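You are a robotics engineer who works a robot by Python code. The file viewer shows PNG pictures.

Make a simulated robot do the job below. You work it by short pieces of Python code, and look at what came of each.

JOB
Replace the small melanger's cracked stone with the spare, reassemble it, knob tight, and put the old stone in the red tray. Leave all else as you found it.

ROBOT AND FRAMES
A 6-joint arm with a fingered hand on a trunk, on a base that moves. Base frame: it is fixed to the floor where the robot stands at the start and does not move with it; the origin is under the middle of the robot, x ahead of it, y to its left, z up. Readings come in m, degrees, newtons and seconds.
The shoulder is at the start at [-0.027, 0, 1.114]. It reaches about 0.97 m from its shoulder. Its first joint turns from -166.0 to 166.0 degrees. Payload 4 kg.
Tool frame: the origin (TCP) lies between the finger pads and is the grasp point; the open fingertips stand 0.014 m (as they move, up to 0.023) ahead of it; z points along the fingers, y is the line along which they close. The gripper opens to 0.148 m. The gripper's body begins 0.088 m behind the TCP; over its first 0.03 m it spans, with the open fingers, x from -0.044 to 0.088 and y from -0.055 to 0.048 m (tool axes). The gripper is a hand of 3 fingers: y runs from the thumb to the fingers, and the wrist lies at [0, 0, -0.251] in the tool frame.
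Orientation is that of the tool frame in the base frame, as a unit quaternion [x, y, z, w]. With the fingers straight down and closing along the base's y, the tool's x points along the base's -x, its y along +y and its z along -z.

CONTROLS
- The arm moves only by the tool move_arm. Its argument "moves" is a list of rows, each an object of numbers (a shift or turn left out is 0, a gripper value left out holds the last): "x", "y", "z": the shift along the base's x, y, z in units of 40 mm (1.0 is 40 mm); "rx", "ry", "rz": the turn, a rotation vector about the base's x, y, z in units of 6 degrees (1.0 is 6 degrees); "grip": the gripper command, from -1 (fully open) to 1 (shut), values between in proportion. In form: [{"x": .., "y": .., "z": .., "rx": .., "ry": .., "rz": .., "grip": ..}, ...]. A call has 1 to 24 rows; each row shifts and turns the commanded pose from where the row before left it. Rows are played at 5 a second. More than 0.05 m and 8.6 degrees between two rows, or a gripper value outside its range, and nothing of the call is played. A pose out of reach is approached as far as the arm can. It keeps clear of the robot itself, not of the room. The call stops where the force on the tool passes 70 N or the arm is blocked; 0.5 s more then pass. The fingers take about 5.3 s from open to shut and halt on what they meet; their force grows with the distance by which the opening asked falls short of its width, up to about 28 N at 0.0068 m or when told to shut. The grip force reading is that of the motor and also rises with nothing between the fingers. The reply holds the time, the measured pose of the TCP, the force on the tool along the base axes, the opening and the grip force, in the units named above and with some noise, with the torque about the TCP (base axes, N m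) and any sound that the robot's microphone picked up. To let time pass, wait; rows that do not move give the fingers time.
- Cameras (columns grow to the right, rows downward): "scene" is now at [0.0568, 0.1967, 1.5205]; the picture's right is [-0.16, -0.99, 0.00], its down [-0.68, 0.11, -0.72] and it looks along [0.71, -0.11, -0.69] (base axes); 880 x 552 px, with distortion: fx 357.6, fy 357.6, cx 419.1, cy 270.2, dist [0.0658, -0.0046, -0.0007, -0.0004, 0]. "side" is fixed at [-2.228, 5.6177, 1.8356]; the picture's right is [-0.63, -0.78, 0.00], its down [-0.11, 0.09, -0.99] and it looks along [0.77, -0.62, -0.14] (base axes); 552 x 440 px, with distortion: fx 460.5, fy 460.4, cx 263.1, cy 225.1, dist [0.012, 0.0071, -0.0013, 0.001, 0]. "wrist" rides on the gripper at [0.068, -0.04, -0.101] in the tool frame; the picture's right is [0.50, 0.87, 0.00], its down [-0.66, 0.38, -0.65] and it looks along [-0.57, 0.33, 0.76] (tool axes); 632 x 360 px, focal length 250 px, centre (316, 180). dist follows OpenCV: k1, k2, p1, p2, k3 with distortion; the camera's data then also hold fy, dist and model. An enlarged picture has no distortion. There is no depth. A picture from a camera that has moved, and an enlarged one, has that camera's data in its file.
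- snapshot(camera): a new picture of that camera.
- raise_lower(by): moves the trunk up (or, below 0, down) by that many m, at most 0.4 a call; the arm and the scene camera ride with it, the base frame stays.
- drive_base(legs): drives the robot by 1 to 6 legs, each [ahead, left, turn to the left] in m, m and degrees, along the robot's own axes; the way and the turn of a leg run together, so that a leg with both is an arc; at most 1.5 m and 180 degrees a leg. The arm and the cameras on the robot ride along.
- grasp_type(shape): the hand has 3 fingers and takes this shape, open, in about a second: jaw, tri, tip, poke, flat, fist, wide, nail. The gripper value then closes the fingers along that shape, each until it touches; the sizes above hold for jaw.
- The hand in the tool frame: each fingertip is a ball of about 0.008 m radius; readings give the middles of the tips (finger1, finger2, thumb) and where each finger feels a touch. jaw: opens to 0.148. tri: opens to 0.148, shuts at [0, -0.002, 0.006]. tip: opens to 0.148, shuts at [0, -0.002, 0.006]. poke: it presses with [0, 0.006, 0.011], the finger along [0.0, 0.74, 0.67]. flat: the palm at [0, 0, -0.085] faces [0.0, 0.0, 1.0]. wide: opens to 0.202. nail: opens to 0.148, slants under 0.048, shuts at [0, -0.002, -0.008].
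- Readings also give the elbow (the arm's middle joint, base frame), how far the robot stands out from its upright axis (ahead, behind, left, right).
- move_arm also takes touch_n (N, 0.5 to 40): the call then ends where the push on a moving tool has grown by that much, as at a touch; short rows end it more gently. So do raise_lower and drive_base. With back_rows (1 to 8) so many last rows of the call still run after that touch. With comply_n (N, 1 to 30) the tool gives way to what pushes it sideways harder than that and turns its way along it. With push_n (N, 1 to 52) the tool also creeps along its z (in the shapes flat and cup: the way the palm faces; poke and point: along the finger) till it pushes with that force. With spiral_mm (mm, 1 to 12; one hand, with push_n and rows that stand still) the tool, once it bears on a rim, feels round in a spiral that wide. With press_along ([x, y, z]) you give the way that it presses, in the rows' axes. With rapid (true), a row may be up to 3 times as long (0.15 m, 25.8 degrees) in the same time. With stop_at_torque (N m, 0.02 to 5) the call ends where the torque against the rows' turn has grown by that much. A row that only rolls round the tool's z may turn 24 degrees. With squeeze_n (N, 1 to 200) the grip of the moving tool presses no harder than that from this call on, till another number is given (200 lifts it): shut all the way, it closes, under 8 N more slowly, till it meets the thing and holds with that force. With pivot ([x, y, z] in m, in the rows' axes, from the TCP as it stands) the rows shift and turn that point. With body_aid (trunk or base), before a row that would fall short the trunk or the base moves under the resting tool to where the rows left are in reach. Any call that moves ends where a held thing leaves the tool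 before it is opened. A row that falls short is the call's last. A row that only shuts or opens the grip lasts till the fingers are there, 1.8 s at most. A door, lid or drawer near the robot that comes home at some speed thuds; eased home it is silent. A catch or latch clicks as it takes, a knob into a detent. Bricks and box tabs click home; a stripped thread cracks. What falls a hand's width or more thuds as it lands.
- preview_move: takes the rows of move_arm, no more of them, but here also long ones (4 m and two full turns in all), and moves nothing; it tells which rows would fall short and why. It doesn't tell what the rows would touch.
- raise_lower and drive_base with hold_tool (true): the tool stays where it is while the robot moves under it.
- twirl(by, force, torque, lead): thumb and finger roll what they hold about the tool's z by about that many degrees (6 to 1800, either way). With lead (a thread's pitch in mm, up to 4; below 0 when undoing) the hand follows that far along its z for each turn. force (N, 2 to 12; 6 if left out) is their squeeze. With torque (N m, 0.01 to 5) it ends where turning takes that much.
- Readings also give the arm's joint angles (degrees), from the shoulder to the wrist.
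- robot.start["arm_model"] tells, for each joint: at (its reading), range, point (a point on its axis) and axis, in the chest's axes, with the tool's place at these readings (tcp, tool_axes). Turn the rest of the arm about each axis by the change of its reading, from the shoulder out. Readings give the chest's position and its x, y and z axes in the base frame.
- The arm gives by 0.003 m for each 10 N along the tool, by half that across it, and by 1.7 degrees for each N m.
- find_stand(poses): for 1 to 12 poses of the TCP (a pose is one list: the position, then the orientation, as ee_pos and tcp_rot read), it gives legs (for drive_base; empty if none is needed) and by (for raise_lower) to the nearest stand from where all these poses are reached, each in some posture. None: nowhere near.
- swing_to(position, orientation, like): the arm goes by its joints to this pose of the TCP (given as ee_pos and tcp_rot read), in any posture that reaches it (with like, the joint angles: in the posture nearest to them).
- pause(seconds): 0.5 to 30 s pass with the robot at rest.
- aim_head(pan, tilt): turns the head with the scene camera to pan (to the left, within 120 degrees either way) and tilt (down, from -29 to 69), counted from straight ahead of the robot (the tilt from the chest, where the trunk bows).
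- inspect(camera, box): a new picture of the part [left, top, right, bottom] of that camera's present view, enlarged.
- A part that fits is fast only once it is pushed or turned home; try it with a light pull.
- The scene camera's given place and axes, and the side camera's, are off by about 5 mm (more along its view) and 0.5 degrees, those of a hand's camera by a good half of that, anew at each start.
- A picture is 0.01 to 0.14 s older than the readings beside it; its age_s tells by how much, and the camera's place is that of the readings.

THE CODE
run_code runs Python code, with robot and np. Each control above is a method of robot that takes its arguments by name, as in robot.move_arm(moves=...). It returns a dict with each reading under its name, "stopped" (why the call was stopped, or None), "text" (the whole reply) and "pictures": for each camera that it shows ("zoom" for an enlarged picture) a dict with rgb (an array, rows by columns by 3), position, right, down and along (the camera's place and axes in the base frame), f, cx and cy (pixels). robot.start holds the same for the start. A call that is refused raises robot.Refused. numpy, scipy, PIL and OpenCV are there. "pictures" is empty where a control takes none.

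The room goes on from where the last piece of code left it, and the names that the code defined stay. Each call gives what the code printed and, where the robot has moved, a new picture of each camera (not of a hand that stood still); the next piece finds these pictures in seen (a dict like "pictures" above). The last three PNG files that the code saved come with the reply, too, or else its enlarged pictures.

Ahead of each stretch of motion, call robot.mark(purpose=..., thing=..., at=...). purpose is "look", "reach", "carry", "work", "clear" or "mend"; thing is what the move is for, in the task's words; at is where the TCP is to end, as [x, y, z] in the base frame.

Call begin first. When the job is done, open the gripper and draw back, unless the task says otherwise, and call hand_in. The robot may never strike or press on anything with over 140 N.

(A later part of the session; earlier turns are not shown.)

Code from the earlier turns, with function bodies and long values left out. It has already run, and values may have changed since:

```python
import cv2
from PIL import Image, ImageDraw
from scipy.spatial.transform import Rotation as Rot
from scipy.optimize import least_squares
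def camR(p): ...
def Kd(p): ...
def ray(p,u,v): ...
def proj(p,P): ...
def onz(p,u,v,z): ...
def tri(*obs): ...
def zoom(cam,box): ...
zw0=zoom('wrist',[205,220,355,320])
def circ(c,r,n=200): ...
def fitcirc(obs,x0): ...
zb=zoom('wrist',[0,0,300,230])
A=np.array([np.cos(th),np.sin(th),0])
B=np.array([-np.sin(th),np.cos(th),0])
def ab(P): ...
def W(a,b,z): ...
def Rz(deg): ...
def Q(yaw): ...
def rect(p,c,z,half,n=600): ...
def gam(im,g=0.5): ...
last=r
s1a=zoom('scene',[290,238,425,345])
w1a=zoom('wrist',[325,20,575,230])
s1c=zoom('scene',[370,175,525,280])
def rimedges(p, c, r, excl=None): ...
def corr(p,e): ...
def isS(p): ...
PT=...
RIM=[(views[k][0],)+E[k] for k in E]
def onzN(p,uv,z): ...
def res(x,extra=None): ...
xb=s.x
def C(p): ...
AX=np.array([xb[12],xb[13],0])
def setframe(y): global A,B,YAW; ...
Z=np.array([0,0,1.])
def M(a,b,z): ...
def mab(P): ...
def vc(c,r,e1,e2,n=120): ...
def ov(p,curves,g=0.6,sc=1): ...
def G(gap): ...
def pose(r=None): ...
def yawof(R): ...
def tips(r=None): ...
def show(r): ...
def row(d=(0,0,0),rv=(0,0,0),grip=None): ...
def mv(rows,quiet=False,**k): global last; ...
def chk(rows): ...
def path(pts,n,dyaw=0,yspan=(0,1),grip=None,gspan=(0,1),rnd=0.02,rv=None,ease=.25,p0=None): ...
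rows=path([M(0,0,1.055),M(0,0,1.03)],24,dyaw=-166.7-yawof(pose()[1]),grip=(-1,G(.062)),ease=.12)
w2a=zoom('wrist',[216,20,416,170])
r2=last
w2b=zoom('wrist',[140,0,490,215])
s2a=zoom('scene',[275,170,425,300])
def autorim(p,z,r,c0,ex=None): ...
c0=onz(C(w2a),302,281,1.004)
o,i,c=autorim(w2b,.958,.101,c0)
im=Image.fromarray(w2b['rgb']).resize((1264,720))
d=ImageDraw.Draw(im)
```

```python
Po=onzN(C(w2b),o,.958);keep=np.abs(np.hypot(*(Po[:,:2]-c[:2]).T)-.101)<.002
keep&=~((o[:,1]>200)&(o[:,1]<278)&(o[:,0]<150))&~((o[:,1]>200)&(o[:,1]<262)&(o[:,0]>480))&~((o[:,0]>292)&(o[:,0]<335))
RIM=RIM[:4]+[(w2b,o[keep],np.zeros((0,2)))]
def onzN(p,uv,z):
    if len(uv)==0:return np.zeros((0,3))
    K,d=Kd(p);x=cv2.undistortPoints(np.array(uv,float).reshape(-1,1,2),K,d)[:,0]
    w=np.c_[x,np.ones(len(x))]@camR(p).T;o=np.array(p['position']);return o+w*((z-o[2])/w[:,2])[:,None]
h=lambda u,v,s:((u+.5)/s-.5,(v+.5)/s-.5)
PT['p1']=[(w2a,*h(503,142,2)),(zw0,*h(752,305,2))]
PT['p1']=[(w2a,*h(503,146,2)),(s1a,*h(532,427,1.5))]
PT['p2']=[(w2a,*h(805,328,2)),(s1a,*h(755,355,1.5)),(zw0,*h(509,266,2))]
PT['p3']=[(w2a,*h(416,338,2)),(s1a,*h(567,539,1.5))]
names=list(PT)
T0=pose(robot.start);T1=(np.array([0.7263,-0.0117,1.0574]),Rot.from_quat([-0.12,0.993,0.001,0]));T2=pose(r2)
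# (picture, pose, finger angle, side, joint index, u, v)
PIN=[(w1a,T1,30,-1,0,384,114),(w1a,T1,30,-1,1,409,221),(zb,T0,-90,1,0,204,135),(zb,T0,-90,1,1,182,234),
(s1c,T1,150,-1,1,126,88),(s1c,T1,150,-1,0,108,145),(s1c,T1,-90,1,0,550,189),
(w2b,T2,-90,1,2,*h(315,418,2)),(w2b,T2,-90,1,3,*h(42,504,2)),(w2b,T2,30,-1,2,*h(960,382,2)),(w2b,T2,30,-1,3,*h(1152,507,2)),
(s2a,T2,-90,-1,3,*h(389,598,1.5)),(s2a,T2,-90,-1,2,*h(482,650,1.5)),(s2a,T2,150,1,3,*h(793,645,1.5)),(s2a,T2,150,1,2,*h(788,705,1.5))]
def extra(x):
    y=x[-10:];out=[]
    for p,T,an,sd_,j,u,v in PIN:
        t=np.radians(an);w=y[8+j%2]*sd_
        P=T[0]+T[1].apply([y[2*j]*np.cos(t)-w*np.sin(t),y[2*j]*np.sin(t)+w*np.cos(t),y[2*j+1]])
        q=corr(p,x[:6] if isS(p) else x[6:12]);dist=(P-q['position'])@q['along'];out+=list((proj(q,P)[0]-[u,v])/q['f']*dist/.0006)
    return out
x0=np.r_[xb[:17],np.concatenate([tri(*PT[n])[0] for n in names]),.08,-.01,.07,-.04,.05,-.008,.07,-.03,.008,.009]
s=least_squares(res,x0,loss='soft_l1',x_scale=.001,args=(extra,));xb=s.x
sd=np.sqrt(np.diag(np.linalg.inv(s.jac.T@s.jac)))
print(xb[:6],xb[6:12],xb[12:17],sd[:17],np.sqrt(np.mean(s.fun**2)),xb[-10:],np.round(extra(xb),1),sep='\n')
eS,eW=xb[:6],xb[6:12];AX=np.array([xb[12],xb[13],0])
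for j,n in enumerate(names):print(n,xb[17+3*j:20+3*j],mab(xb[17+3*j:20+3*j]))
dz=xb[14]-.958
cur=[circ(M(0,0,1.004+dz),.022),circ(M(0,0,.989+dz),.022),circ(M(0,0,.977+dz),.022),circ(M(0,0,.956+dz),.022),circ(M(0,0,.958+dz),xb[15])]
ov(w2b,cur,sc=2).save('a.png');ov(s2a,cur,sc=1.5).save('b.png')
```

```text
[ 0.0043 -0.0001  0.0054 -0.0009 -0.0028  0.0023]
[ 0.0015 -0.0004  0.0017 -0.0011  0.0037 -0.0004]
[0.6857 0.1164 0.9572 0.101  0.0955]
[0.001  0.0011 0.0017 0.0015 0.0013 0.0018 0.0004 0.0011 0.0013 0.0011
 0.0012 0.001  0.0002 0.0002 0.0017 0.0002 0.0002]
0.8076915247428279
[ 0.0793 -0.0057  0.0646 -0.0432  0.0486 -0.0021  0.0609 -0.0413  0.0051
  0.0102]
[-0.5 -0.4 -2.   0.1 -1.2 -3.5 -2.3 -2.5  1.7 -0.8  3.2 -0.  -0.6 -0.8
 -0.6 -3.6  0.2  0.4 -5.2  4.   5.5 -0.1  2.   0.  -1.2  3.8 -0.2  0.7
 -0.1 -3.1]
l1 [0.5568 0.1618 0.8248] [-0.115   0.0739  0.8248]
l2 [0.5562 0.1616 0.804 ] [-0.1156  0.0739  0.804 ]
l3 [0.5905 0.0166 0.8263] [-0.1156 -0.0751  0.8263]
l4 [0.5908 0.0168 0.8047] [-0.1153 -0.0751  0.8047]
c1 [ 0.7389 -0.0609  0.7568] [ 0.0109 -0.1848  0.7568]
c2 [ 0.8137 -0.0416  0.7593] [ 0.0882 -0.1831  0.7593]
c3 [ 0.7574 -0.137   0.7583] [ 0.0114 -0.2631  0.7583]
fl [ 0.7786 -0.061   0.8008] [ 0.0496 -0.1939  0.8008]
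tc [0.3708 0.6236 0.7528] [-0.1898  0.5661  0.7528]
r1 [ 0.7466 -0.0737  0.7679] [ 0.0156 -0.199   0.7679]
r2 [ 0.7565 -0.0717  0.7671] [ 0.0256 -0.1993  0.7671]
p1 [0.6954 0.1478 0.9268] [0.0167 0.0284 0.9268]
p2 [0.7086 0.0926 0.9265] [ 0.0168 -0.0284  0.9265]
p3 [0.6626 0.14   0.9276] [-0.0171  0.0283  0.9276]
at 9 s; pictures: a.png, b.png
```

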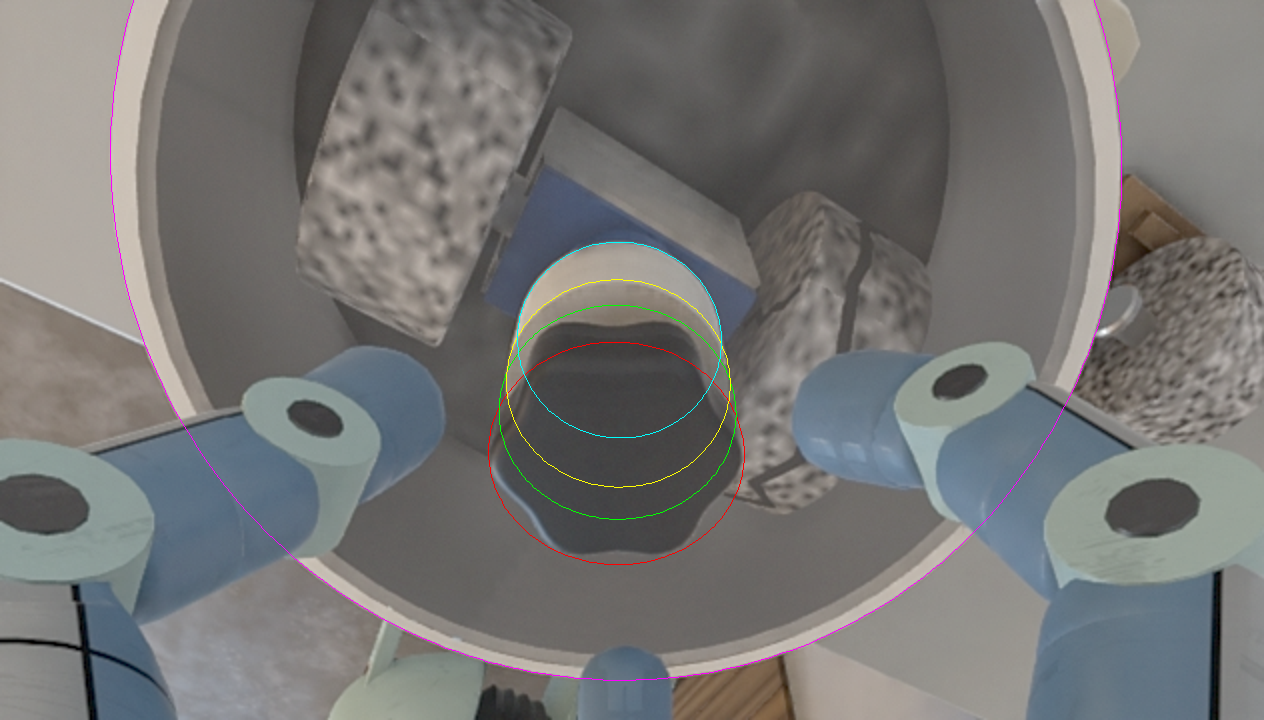

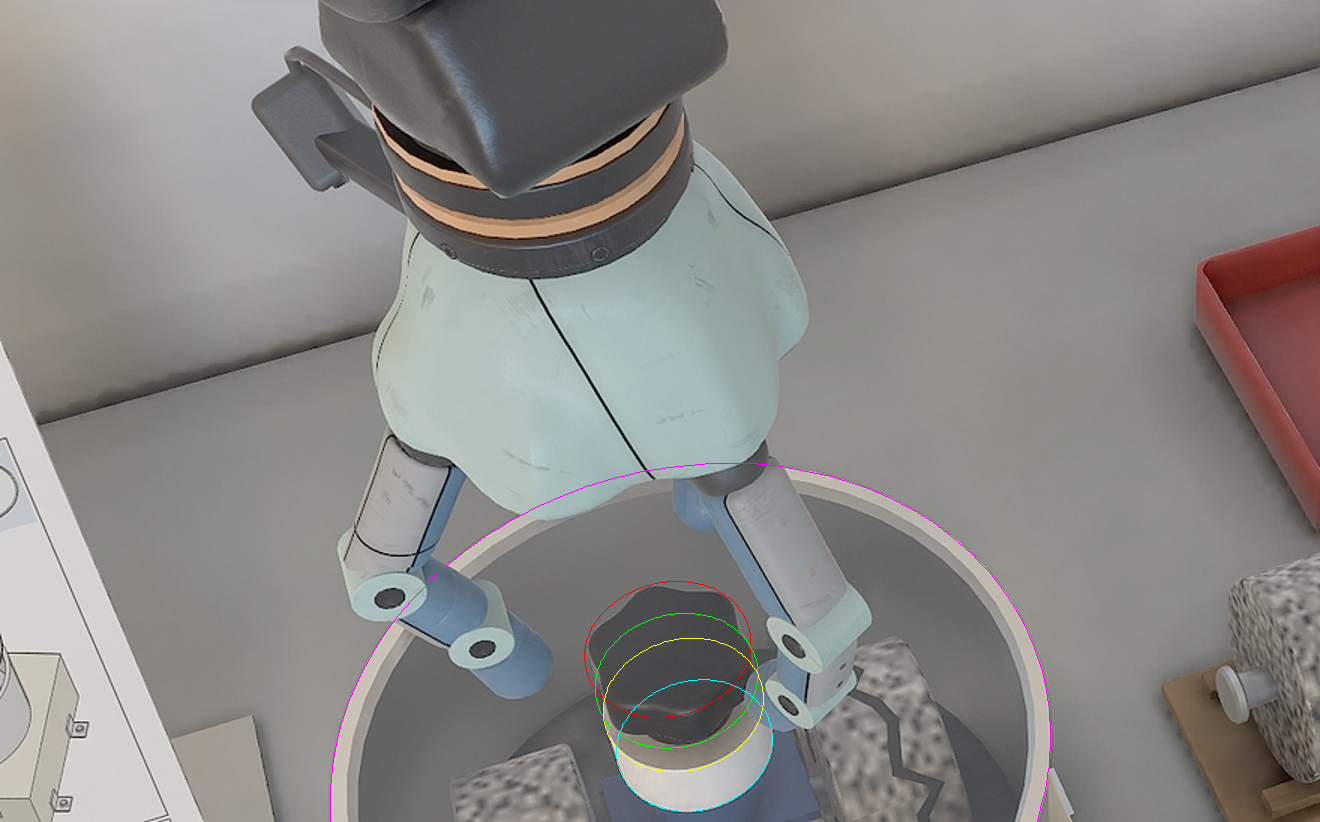

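```python
def fixrot(yaw):
    return np.degrees((Q(yaw)*pose()[1].inv()).as_rotvec())
robot.mark(purpose="reach",thing="knob",at=list(M(0,0,1.002)))
rows=path([M(0,0,1.018),M(0,0,1.002)],5,rv=fixrot(-166.7),rnd=.005,grip=(G(.062),G(.054)))+[row(grip=1),row(),row()]
r=mv(rows)
def tipcirc(r=None):
    T=tips(r);s=least_squares(lambda x:np.hypot(*(T[:,:2]-x[:2]).T)-x[2],np.r_[T[:,:2].mean(0),.03]);return s.x,T[:,2]
print(tipcirc()); _=zoom('wrist',[196,90,436,240]);_=zoom('scene',[300,225,410,315])
```

```text
clock: 11.7
ee_pos: [0.6863, 0.1179, 1.0023]
tcp_rot: [0.993, 0.116, -0.003, -0.002]
force: [0.4, 1.0, 0.8]
mean force: [0.22, 0.8, 0.3]
ft_torque: [0.07, -0.01, -0.02]
finger_gap: 0.0386
grasp_force: 27.6
fingertips: [[0.0223, 0.0133, 0.0046], [-0.0225, 0.013, 0.005], [0.0004, -0.0263, 0.0053]]
touch: [[0.0177, 0.0114, 0.0053], [-0.0184, 0.0113, 0.0051], [-0.0002, -0.0203, 0.0051]]
joint angles: [-20.8, 13.8, 0.0, 108.8, -3.4, 50.0, 113.2]
joints allow a turn about the tool's z of: [60.0, -280.0]
  mab [0.0009 0.0014 1.0023] yaw -166.7 toolz [-0.0064  0.0033 -1.    ] stopped None
(array([0.6862, 0.1181, 0.0261]), array([0.9975, 0.9974, 0.9971]))
at 12 s; pictures: scene, wrist, side, 063_zoom.png, 064_zoom.png
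```

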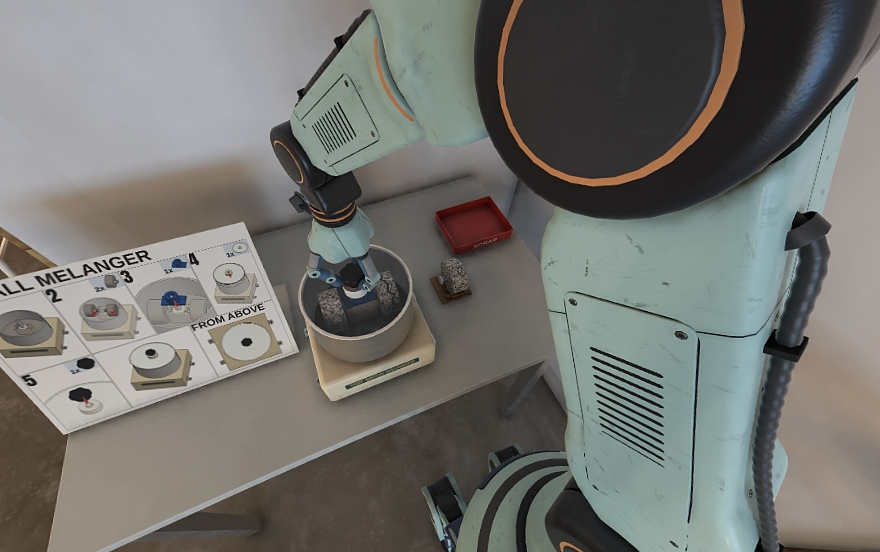

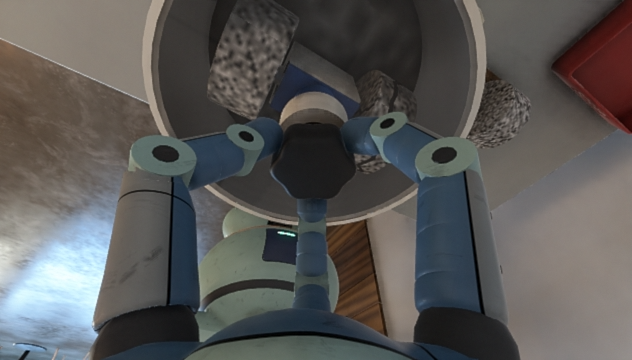

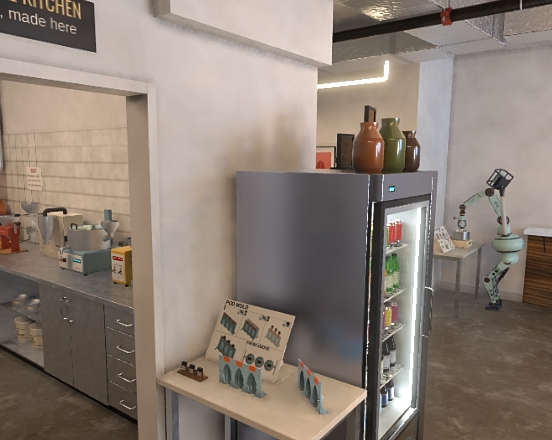

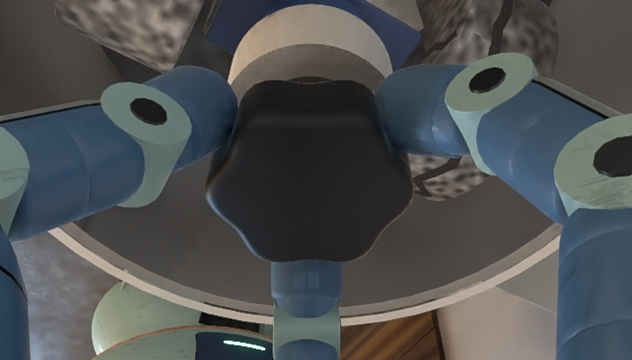

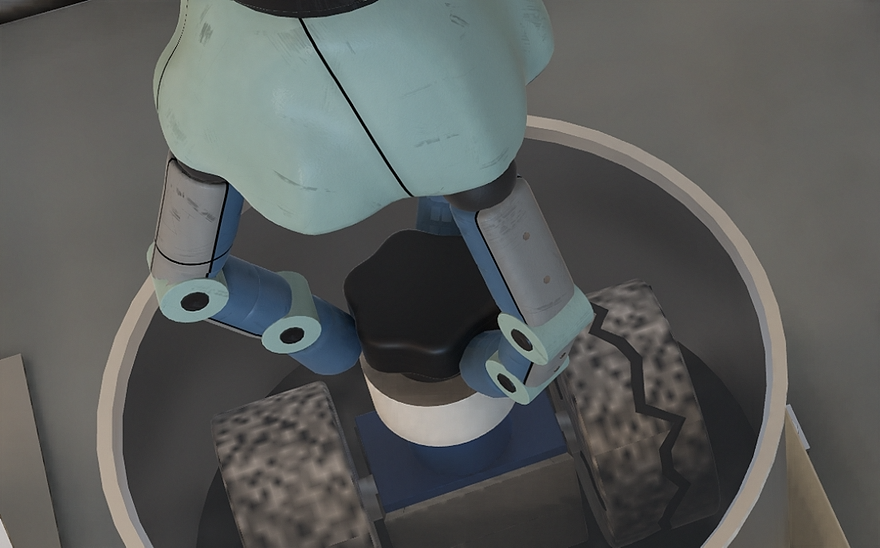

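```python
robot.mark(purpose="work",thing="knob",at=list(pose()[0]))
def brief(r=None):
    r=r or last;p,R=pose(r);print('t',r['clock'],'mab',mab(p),'yaw',round(yawof(R),1),'tz',R.apply([0,0,1])[:2],'F',r.get('mean force',r['force']),'T',r['ft_torque'],'gap',r['finger_gap'],'q6',r['joint angles'][-1],r['stopped'],[l for l in r['text'].split('\n') if 'sound' in l or 'heard' in l or 'click' in l or 'thud' in l])
for n,a in((2,2),(3,6)):
    r=mv([row(rv=(0,0,a))]*n,quiet=True,stop_at_torque=1.5);brief()
show(r);print(r['chest position']);_=zoom('wrist',[196,90,436,240])
```

```text
t 12.9 mab [0.0009 0.0013 1.0024] yaw -162.6 tz [-0.0068  0.005 ] F [-0.4, 2.4, -0.3] T [0.03, 0.0, -0.02] gap 0.0386 q6 108.8 None []
t 14.1 mab [0.0005 0.0013 1.0025] yaw -144.7 tz [-0.0083 -0.0068] F [-1.4, 0.0, -1.4] T [0.05, 0.02, -0.04] gap 0.0386 q6 91.7 None []
clock: 14.1
ee_pos: [0.6859, 0.1177, 1.0025]
tcp_rot: [0.953, 0.303, -0.005, 0.002]
force: [-1.4, 0.0, -1.4]
ft_torque: [0.05, 0.02, -0.04]
finger_gap: 0.0386
grasp_force: 28.0
fingertips: [[0.0223, 0.0133, 0.0046], [-0.022, 0.0126, 0.005], [0.0004, -0.0263, 0.0053]]
touch: [[0.0175, 0.0114, 0.005], [-0.0181, 0.0108, 0.0047], [0.0002, -0.0215, 0.0049]]
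joint angles: [-21.0, 13.8, 0.0, 108.7, -3.9, 50.3, 91.7]
joints allow a turn about the tool's z of: [80.0, -260.0]
  mab [0.0005 0.0013 1.0025] yaw -144.7 toolz [-0.0083 -0.0068 -0.9999] stopped None
[0.2726, -0.1426, 1.1185]
at 14 s; pictures: scene, wrist, side, 068_zoom.png
```

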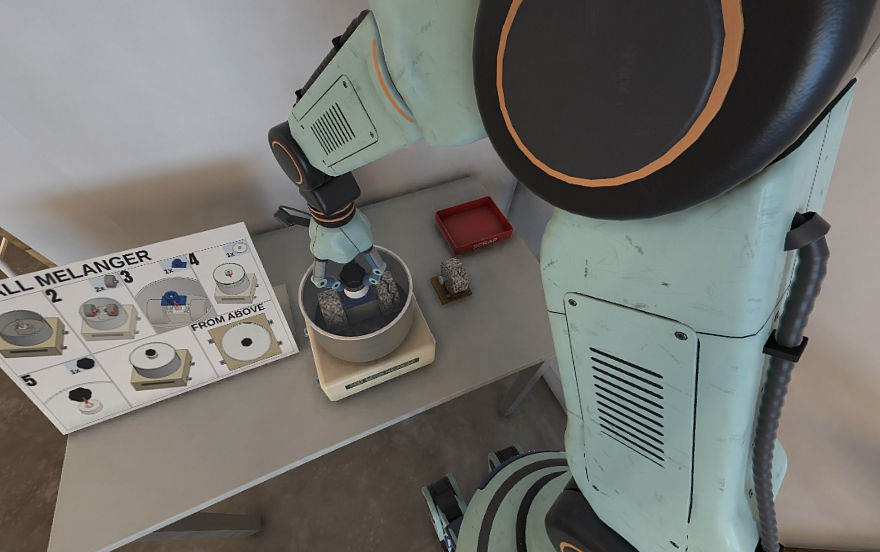

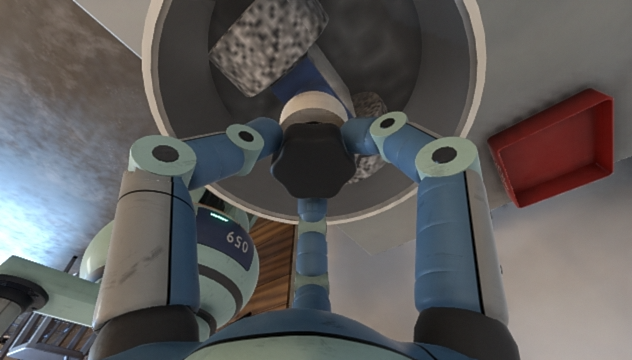

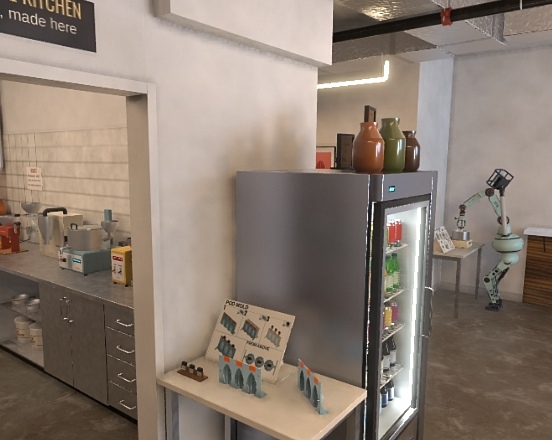

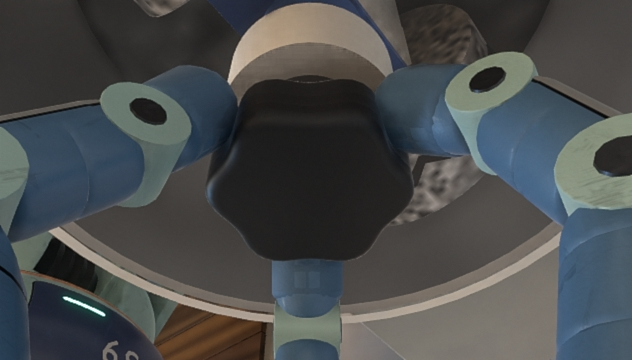

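```python
def rollrows(total,step=22,dz=0,grip=None):
    n=int(np.ceil(abs(total)/step))+1;w=np.ones(n);w[0]=w[-1]=.5;w/=w.sum()
    return [row((0,0,dz*k),(0,0,total*k),grip) for k in w]
r=mv(rollrows(252)+[row(),row()],quiet=True,stop_at_torque=1.0);brief();print(r['fingertips'],r.get('touch'))
turned=274
k1=zoom('wrist',[196,90,436,240]);k1s=zoom('scene',[315,245,395,310])
```

```text
t 17.1 mab [ 0.0012 -0.0004  1.0035] yaw 107.4 tz [0.0008 0.0044] F [2.43, -0.14, -0.47] T [0.04, -0.06, -0.01] gap 0.0386 q6 -160.9 None []
[[0.0223, 0.0133, 0.0046], [-0.022, 0.0126, 0.005], [0.0004, -0.0263, 0.0053]] [[0.018, 0.0111, 0.0045], [-0.0179, 0.011, 0.0047], [0.0003, -0.0208, 0.0044]]
at 17 s; pictures: scene, wrist, side, 071_zoom.png, 072_zoom.png
```

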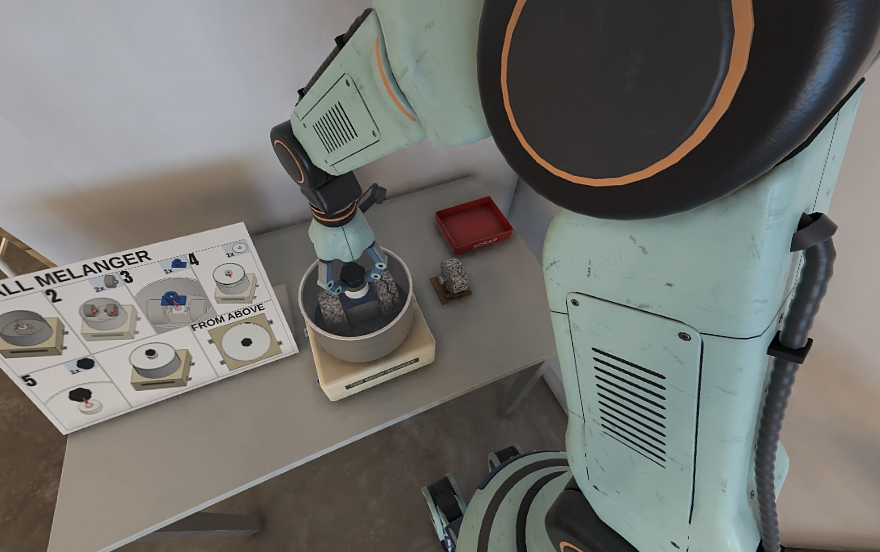

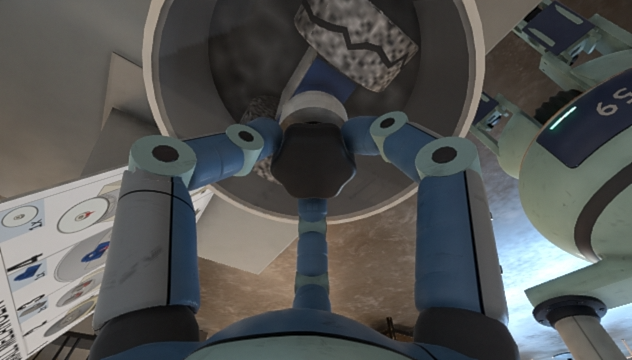

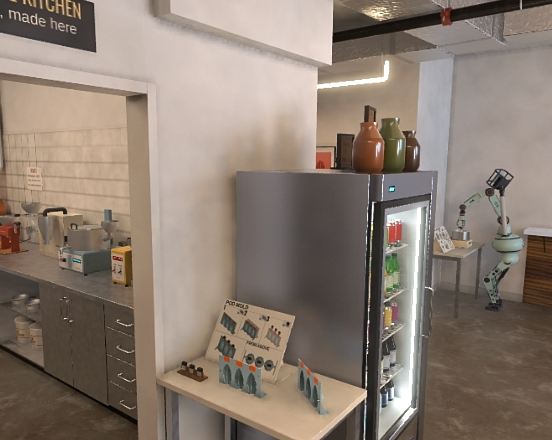

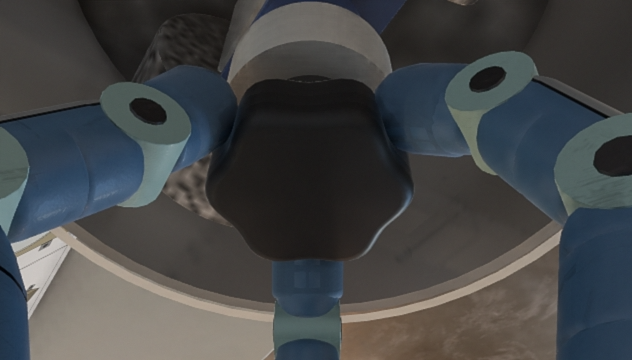

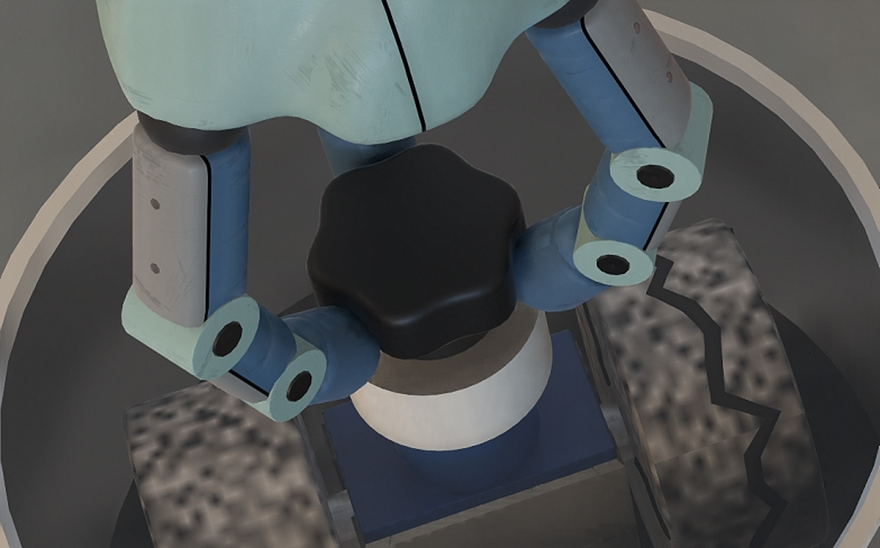

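```python
r=mv([row((0,0,.0012))]*2+[row(),row(),row()],quiet=True,touch_n=6);brief();print(r['fingertips'],r.get('touch'))
```

```text
t 18.3 mab [ 0.0012 -0.0004  1.0036] yaw 107.2 tz [-0.0004  0.0028] F [3.33, -0.21, -2.6] T [-0.01, -0.07, 0.0] gap 0.0386 q6 -160.7 None []
[[0.0225, 0.0127, 0.0049], [-0.022, 0.0126, 0.005], [0.0004, -0.0263, 0.0053]] [[0.0179, 0.0109, 0.0047], [-0.0184, 0.0105, 0.0046], [-0.0002, -0.0212, 0.0052]]
at 18 s; pictures: scene, wrist, side
```

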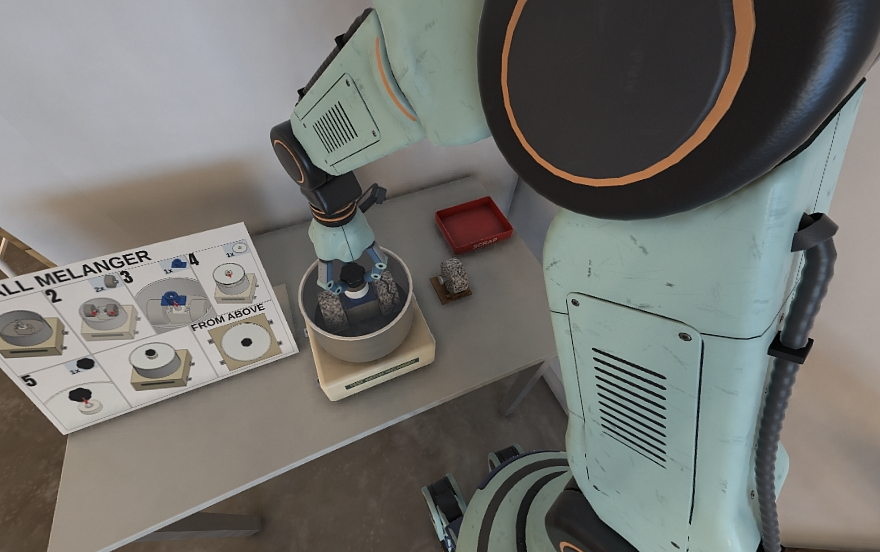

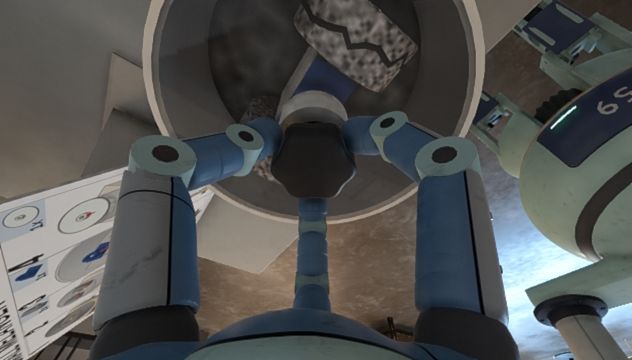

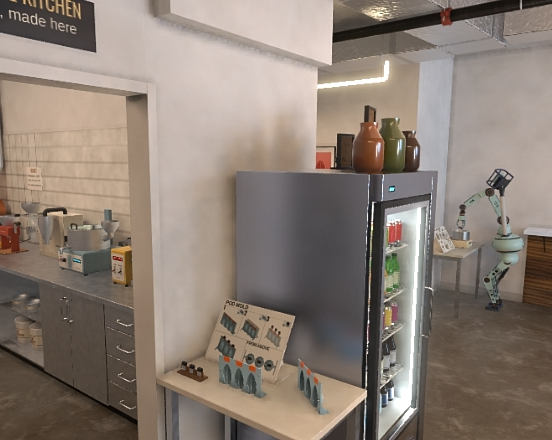

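```python
def regrip(back,target):
    r=mv([row(grip=G(.056))]+rollrows(back,24),quiet=True);brief()
    d=target-pose()[0]
    r=mv([row(d,grip=G(.05)),row(grip=1),row(),row()],quiet=True);brief();print(tipcirc())
regrip(-300,M(.001,.0005,1.003))
r=mv(rollrows(300,22,dz=.004)+[row(),row(),row()],quiet=True,rapid=True,stop_at_torque=1.0);brief();turned+=300
print(r['fingertips'],r.get('touch'))
k2=zoom('wrist',[196,90,436,240]);k2s=zoom('scene',[315,245,395,310])
```

```text
t 22.8 mab [ 0.0002 -0.0001  1.0069] yaw 167.0 tz [-0.0057  0.0027] F [0.1, -0.2, -0.3] T [-0.01, 0.0, -0.01] gap 0.0575 q6 139.2 None []
t 24.7 mab [-0.0001  0.0018  1.0005] yaw 167.1 tz [-0.0057  0.0027] F [-0.42, 3.42, 0.22] T [0.02, 0.02, -0.04] gap 0.0392 q6 139.4 None []
(array([0.685 , 0.1166, 0.0251]), array([0.9955, 0.9968, 0.9952]))
t 28.4 mab [0.0014 0.0017 1.0021] yaw 107.2 tz [-0.0028 -0.0004] F [1.81, 2.56, -3.45] T [0.01, -0.02, 0.02] gap 0.0385 q6 -160.6 None []
[[0.0243, 0.0118, 0.0053], [-0.0215, 0.0121, 0.0036], [0.0002, -0.0235, 0.005]] [[0.0207, 0.0093, 0.0051], [-0.0179, 0.0115, 0.0038], [0.0014, -0.0196, 0.0047]]
at 28 s; pictures: scene, wrist, side, 079_zoom.png, 080_zoom.png
```

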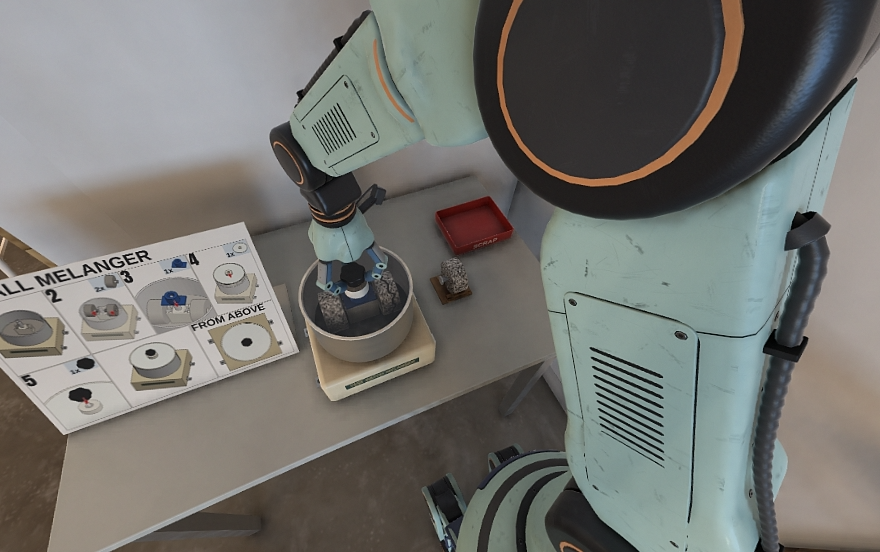

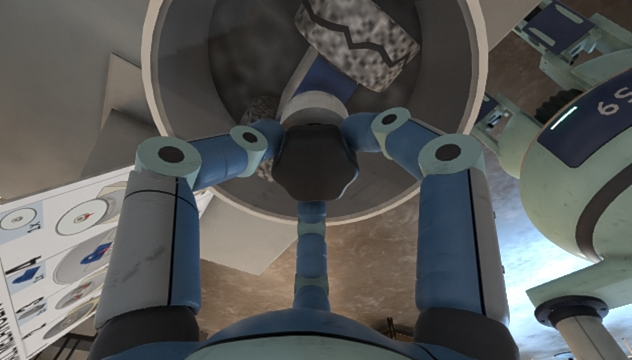

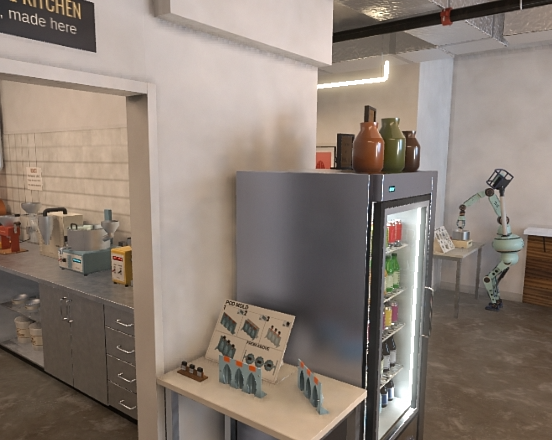

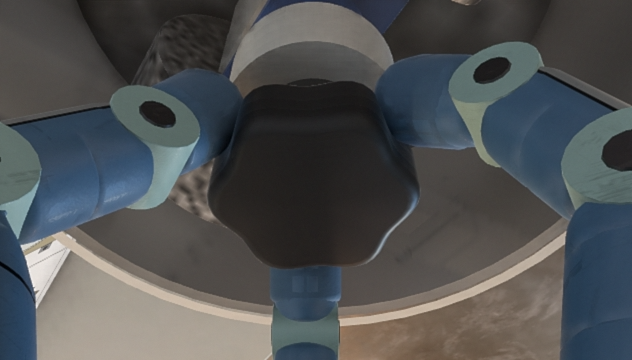

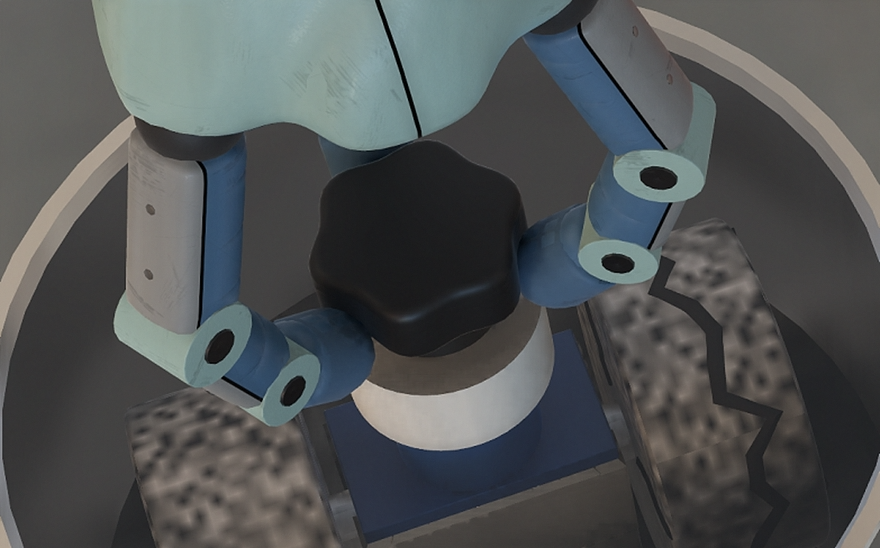

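```python
def stroke(shift,dz=.004):
    global turned
    r=mv([row(grip=G(.056))]+rollrows(-300,24)+[row(shift,grip=G(.05)),row(grip=1),row(),row()],quiet=True);brief();print(tipcirc())
    r=mv(rollrows(300,22,dz=dz)+[row(),row(),row()],quiet=True,rapid=True,stop_at_torque=1.0);brief();turned+=300
    print(r['fingertips'],r.get('touch'),turned)
stroke(-.0005*A-.0004*B-.0005*Z)
k3s=zoom('scene',[315,245,395,310])
```

```text
t 35.4 mab [0.0022 0.0006 1.0035] yaw 167.5 tz [-0.0062 -0.0013] F [1.89, 2.59, 0.32] T [-0.06, -0.01, 0.02] gap 0.0377 q6 139.3 None []
(array([0.6873, 0.1152, 0.0254]), array([0.999 , 0.9992, 0.9986]))
t 39.0 mab [ 0.0002 -0.0016  1.0058] yaw 107.0 tz [-0.0016  0.0012] F [4.42, -2.48, -3.65] T [0.07, -0.04, -0.04] gap 0.038 q6 -160.4 None []
[[0.0227, 0.012, 0.0055], [-0.0241, 0.0112, 0.0049], [0.0, -0.0238, 0.0048]] [[0.0178, 0.0113, 0.0049], [-0.0202, 0.0087, 0.0052], [-0.0019, -0.0196, 0.0051]] 874
at 39 s; pictures: scene, wrist, side, 084_zoom.png
```

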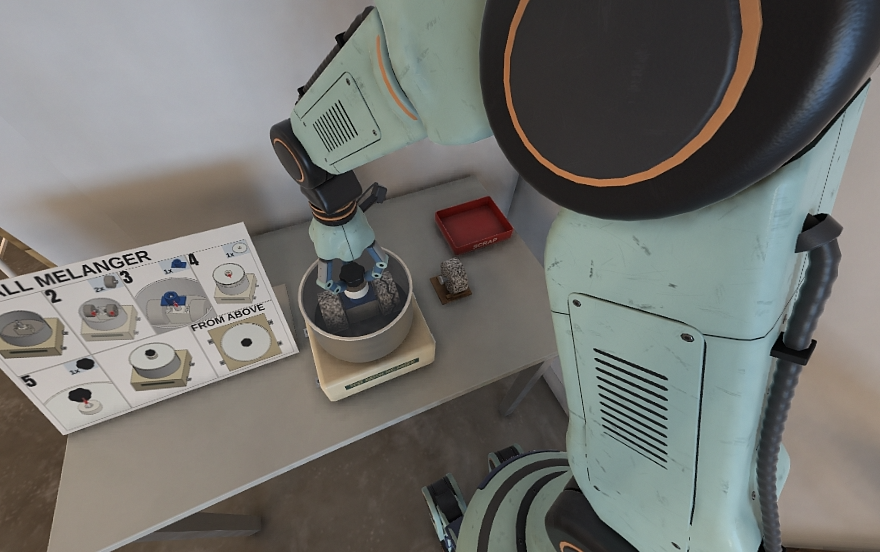

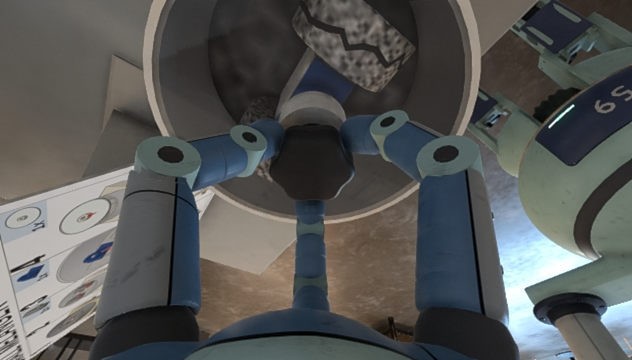

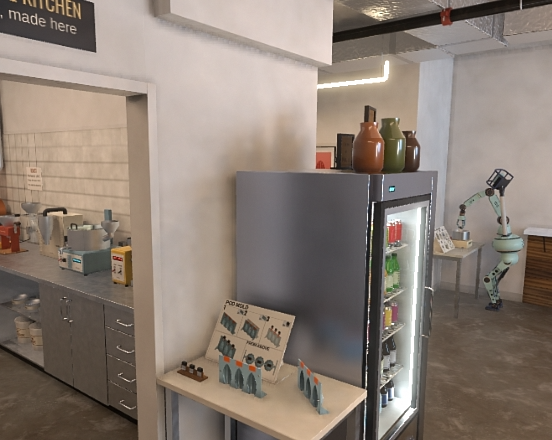

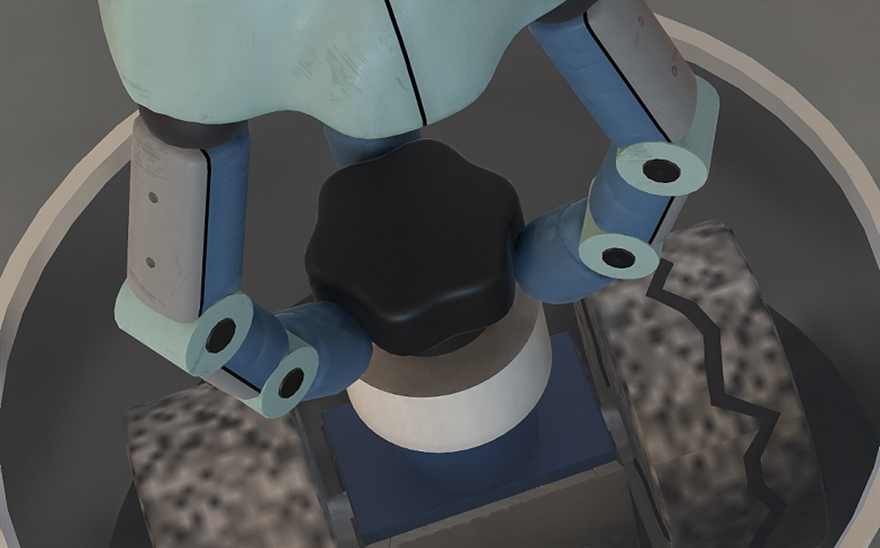

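```python
stroke(.001*A-.003*Z)
k4s=zoom('scene',[315,245,395,310])
```

```text
t 45.4 mab [0.002  0.0012 1.0072] yaw 167.3 tz [-0.0079  0.0009] F [0.44, -0.39, -0.26] T [-0.02, 0.05, -0.01] gap 0.0414 q6 139.1 None []
(array([0.6867, 0.117 , 0.0256]), array([1.0027, 1.0032, 1.0033]))
t 49.0 mab [ 0.0006 -0.0009  1.0094] yaw 107.6 tz [-0.0016  0.0012] F [2.33, -4.78, -5.1] T [-0.03, 0.02, -0.02] gap 0.0412 q6 -161.0 None []
[[0.021, 0.0114, 0.0038], [-0.0231, 0.0129, 0.0042], [0.0, -0.0245, 0.0039]] [[0.0176, 0.0105, 0.0042], [-0.019, 0.0108, 0.0051], [-0.0018, -0.0209, 0.0036]] 1174
at 49 s; pictures: scene, wrist, side, 088_zoom.png
```

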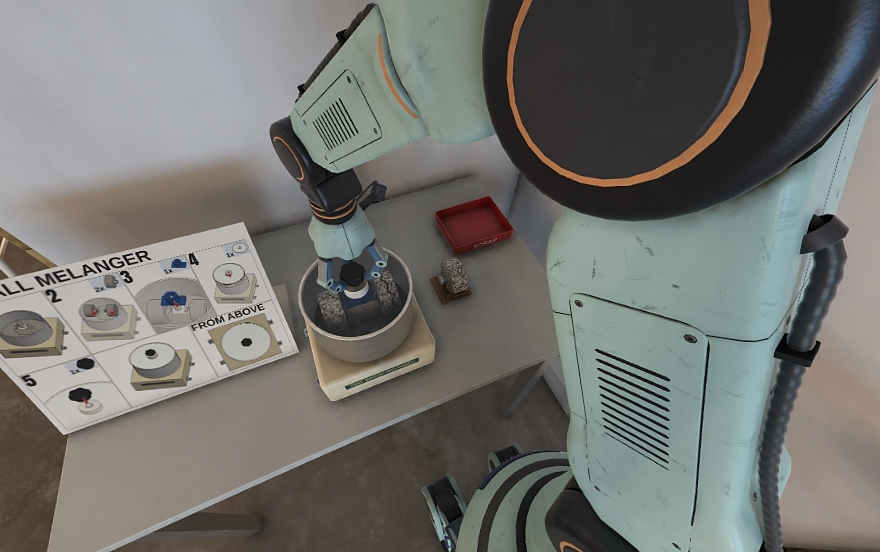

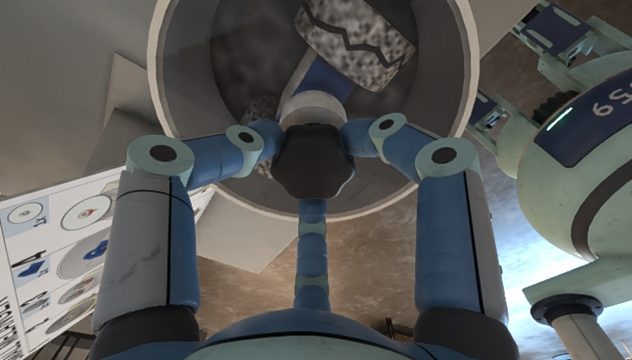

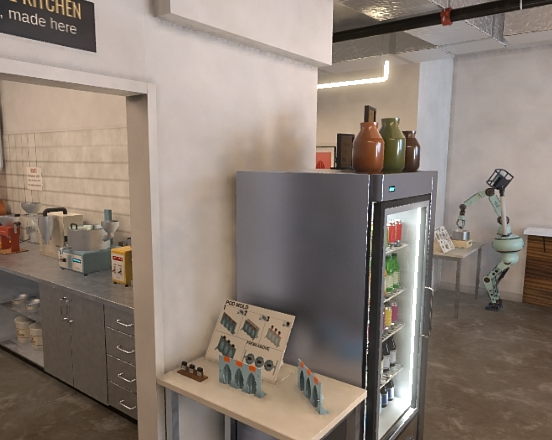

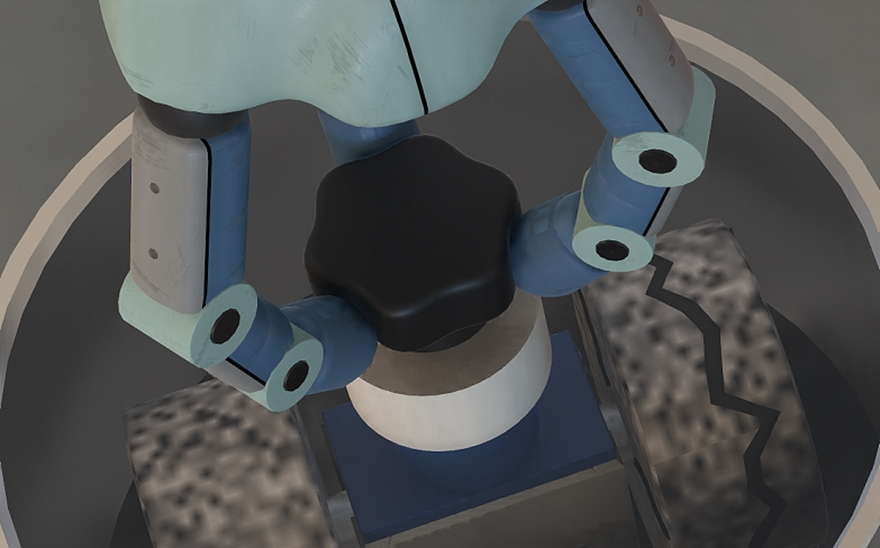

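```python
stroke(-.0058*Z-.0005*B)
k5s=zoom('scene',[315,245,395,310])
```

```text
t 55.6 mab [0.0016 0.0007 1.0045] yaw 167.1 tz [0.0004 0.004 ] F [0.3, 1.42, -0.3] T [-0.03, -0.02, -0.03] gap 0.0383 q6 139.4 None []
(array([0.6855, 0.116 , 0.026 ]), array([0.9981, 0.9999, 1.0001]))
t 59.5 mab [0.0011 0.0012 1.0103] yaw 107.1 tz [0.0036 0.0048] F [-0.24, -0.02, -0.43] T [-0.02, 0.02, 0.06] gap 0.0382 q6 -160.6 None []
[[0.0229, 0.0125, 0.0061], [-0.0225, 0.0133, 0.0053], [0.0001, -0.0242, 0.0045]] [[0.0187, 0.0097, 0.0057], [-0.0194, 0.0129, 0.0044], [0.0007, -0.0198, 0.0048]] 1474
at 60 s; pictures: scene, wrist, side, 092_zoom.png
```

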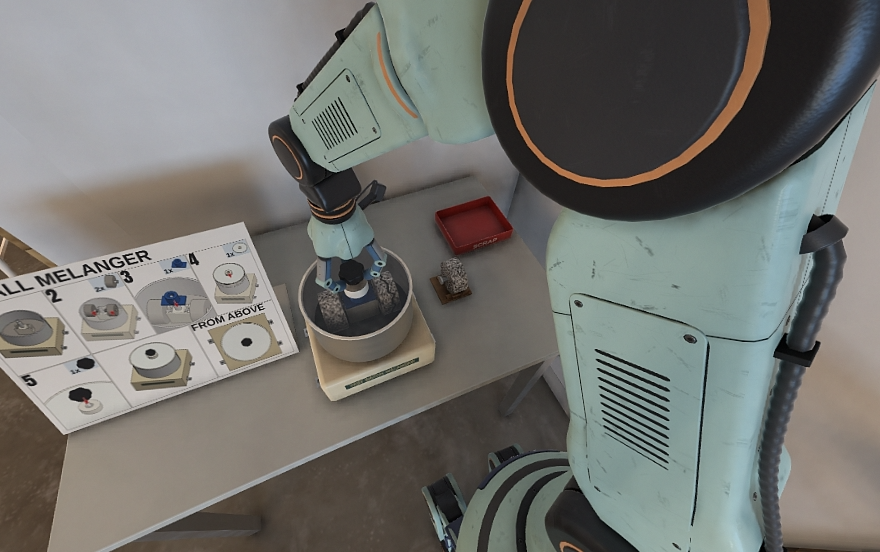

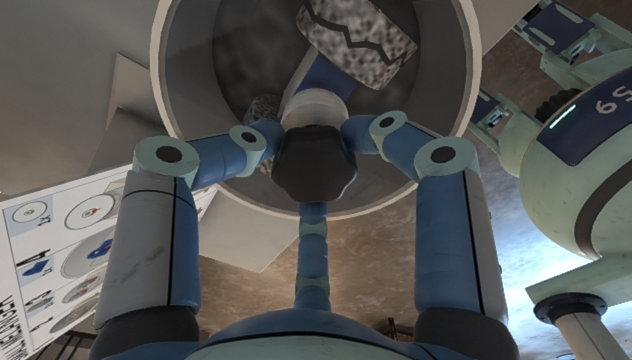

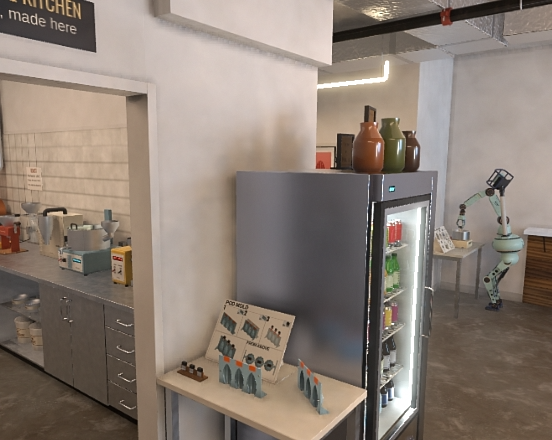

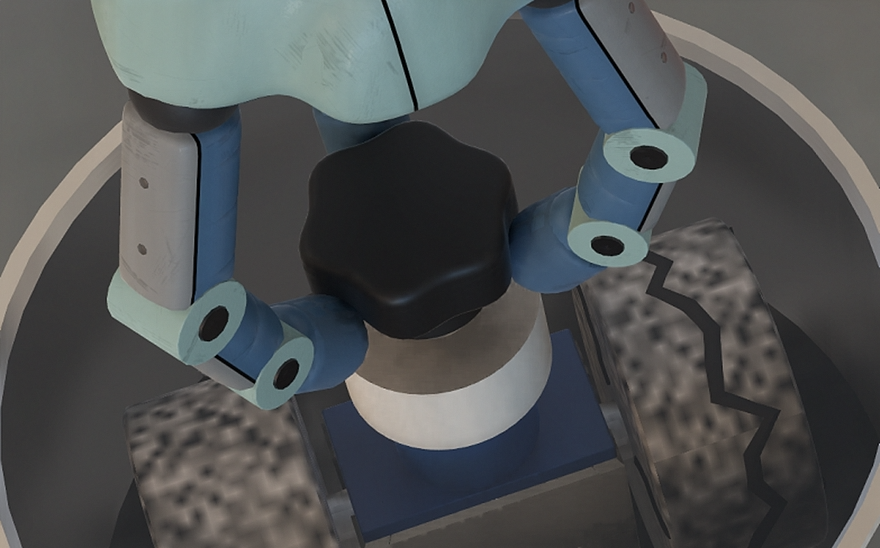

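```python
KP=M(.08,-.37,0)
robot.mark(purpose="carry",thing="knob",at=list(KP+Z*.777))
p=pose()[0]
rows=path([p+Z*.045,M(.04,-.2,1.03),KP+Z*.89,KP+Z*.789],24,dyaw=47.3-yawof(pose()[1]),yspan=(.1,.9),rnd=.025)
r=mv(rows,quiet=True);brief()
w3=zoom('wrist',[196,40,436,240]);s3=zoom('scene',[315,245,395,310])
```

```text
t 64.8 mab [ 0.0796 -0.3703  0.7895] yaw 47.4 tz [-0.0006  0.0063] F [0.2, -0.3, -0.1] T [0.03, 0.03, 0.0] gap 0.0381 q6 -151.4 None []
at 65 s; pictures: scene, wrist, side, 095_zoom.png, 096_zoom.png
```

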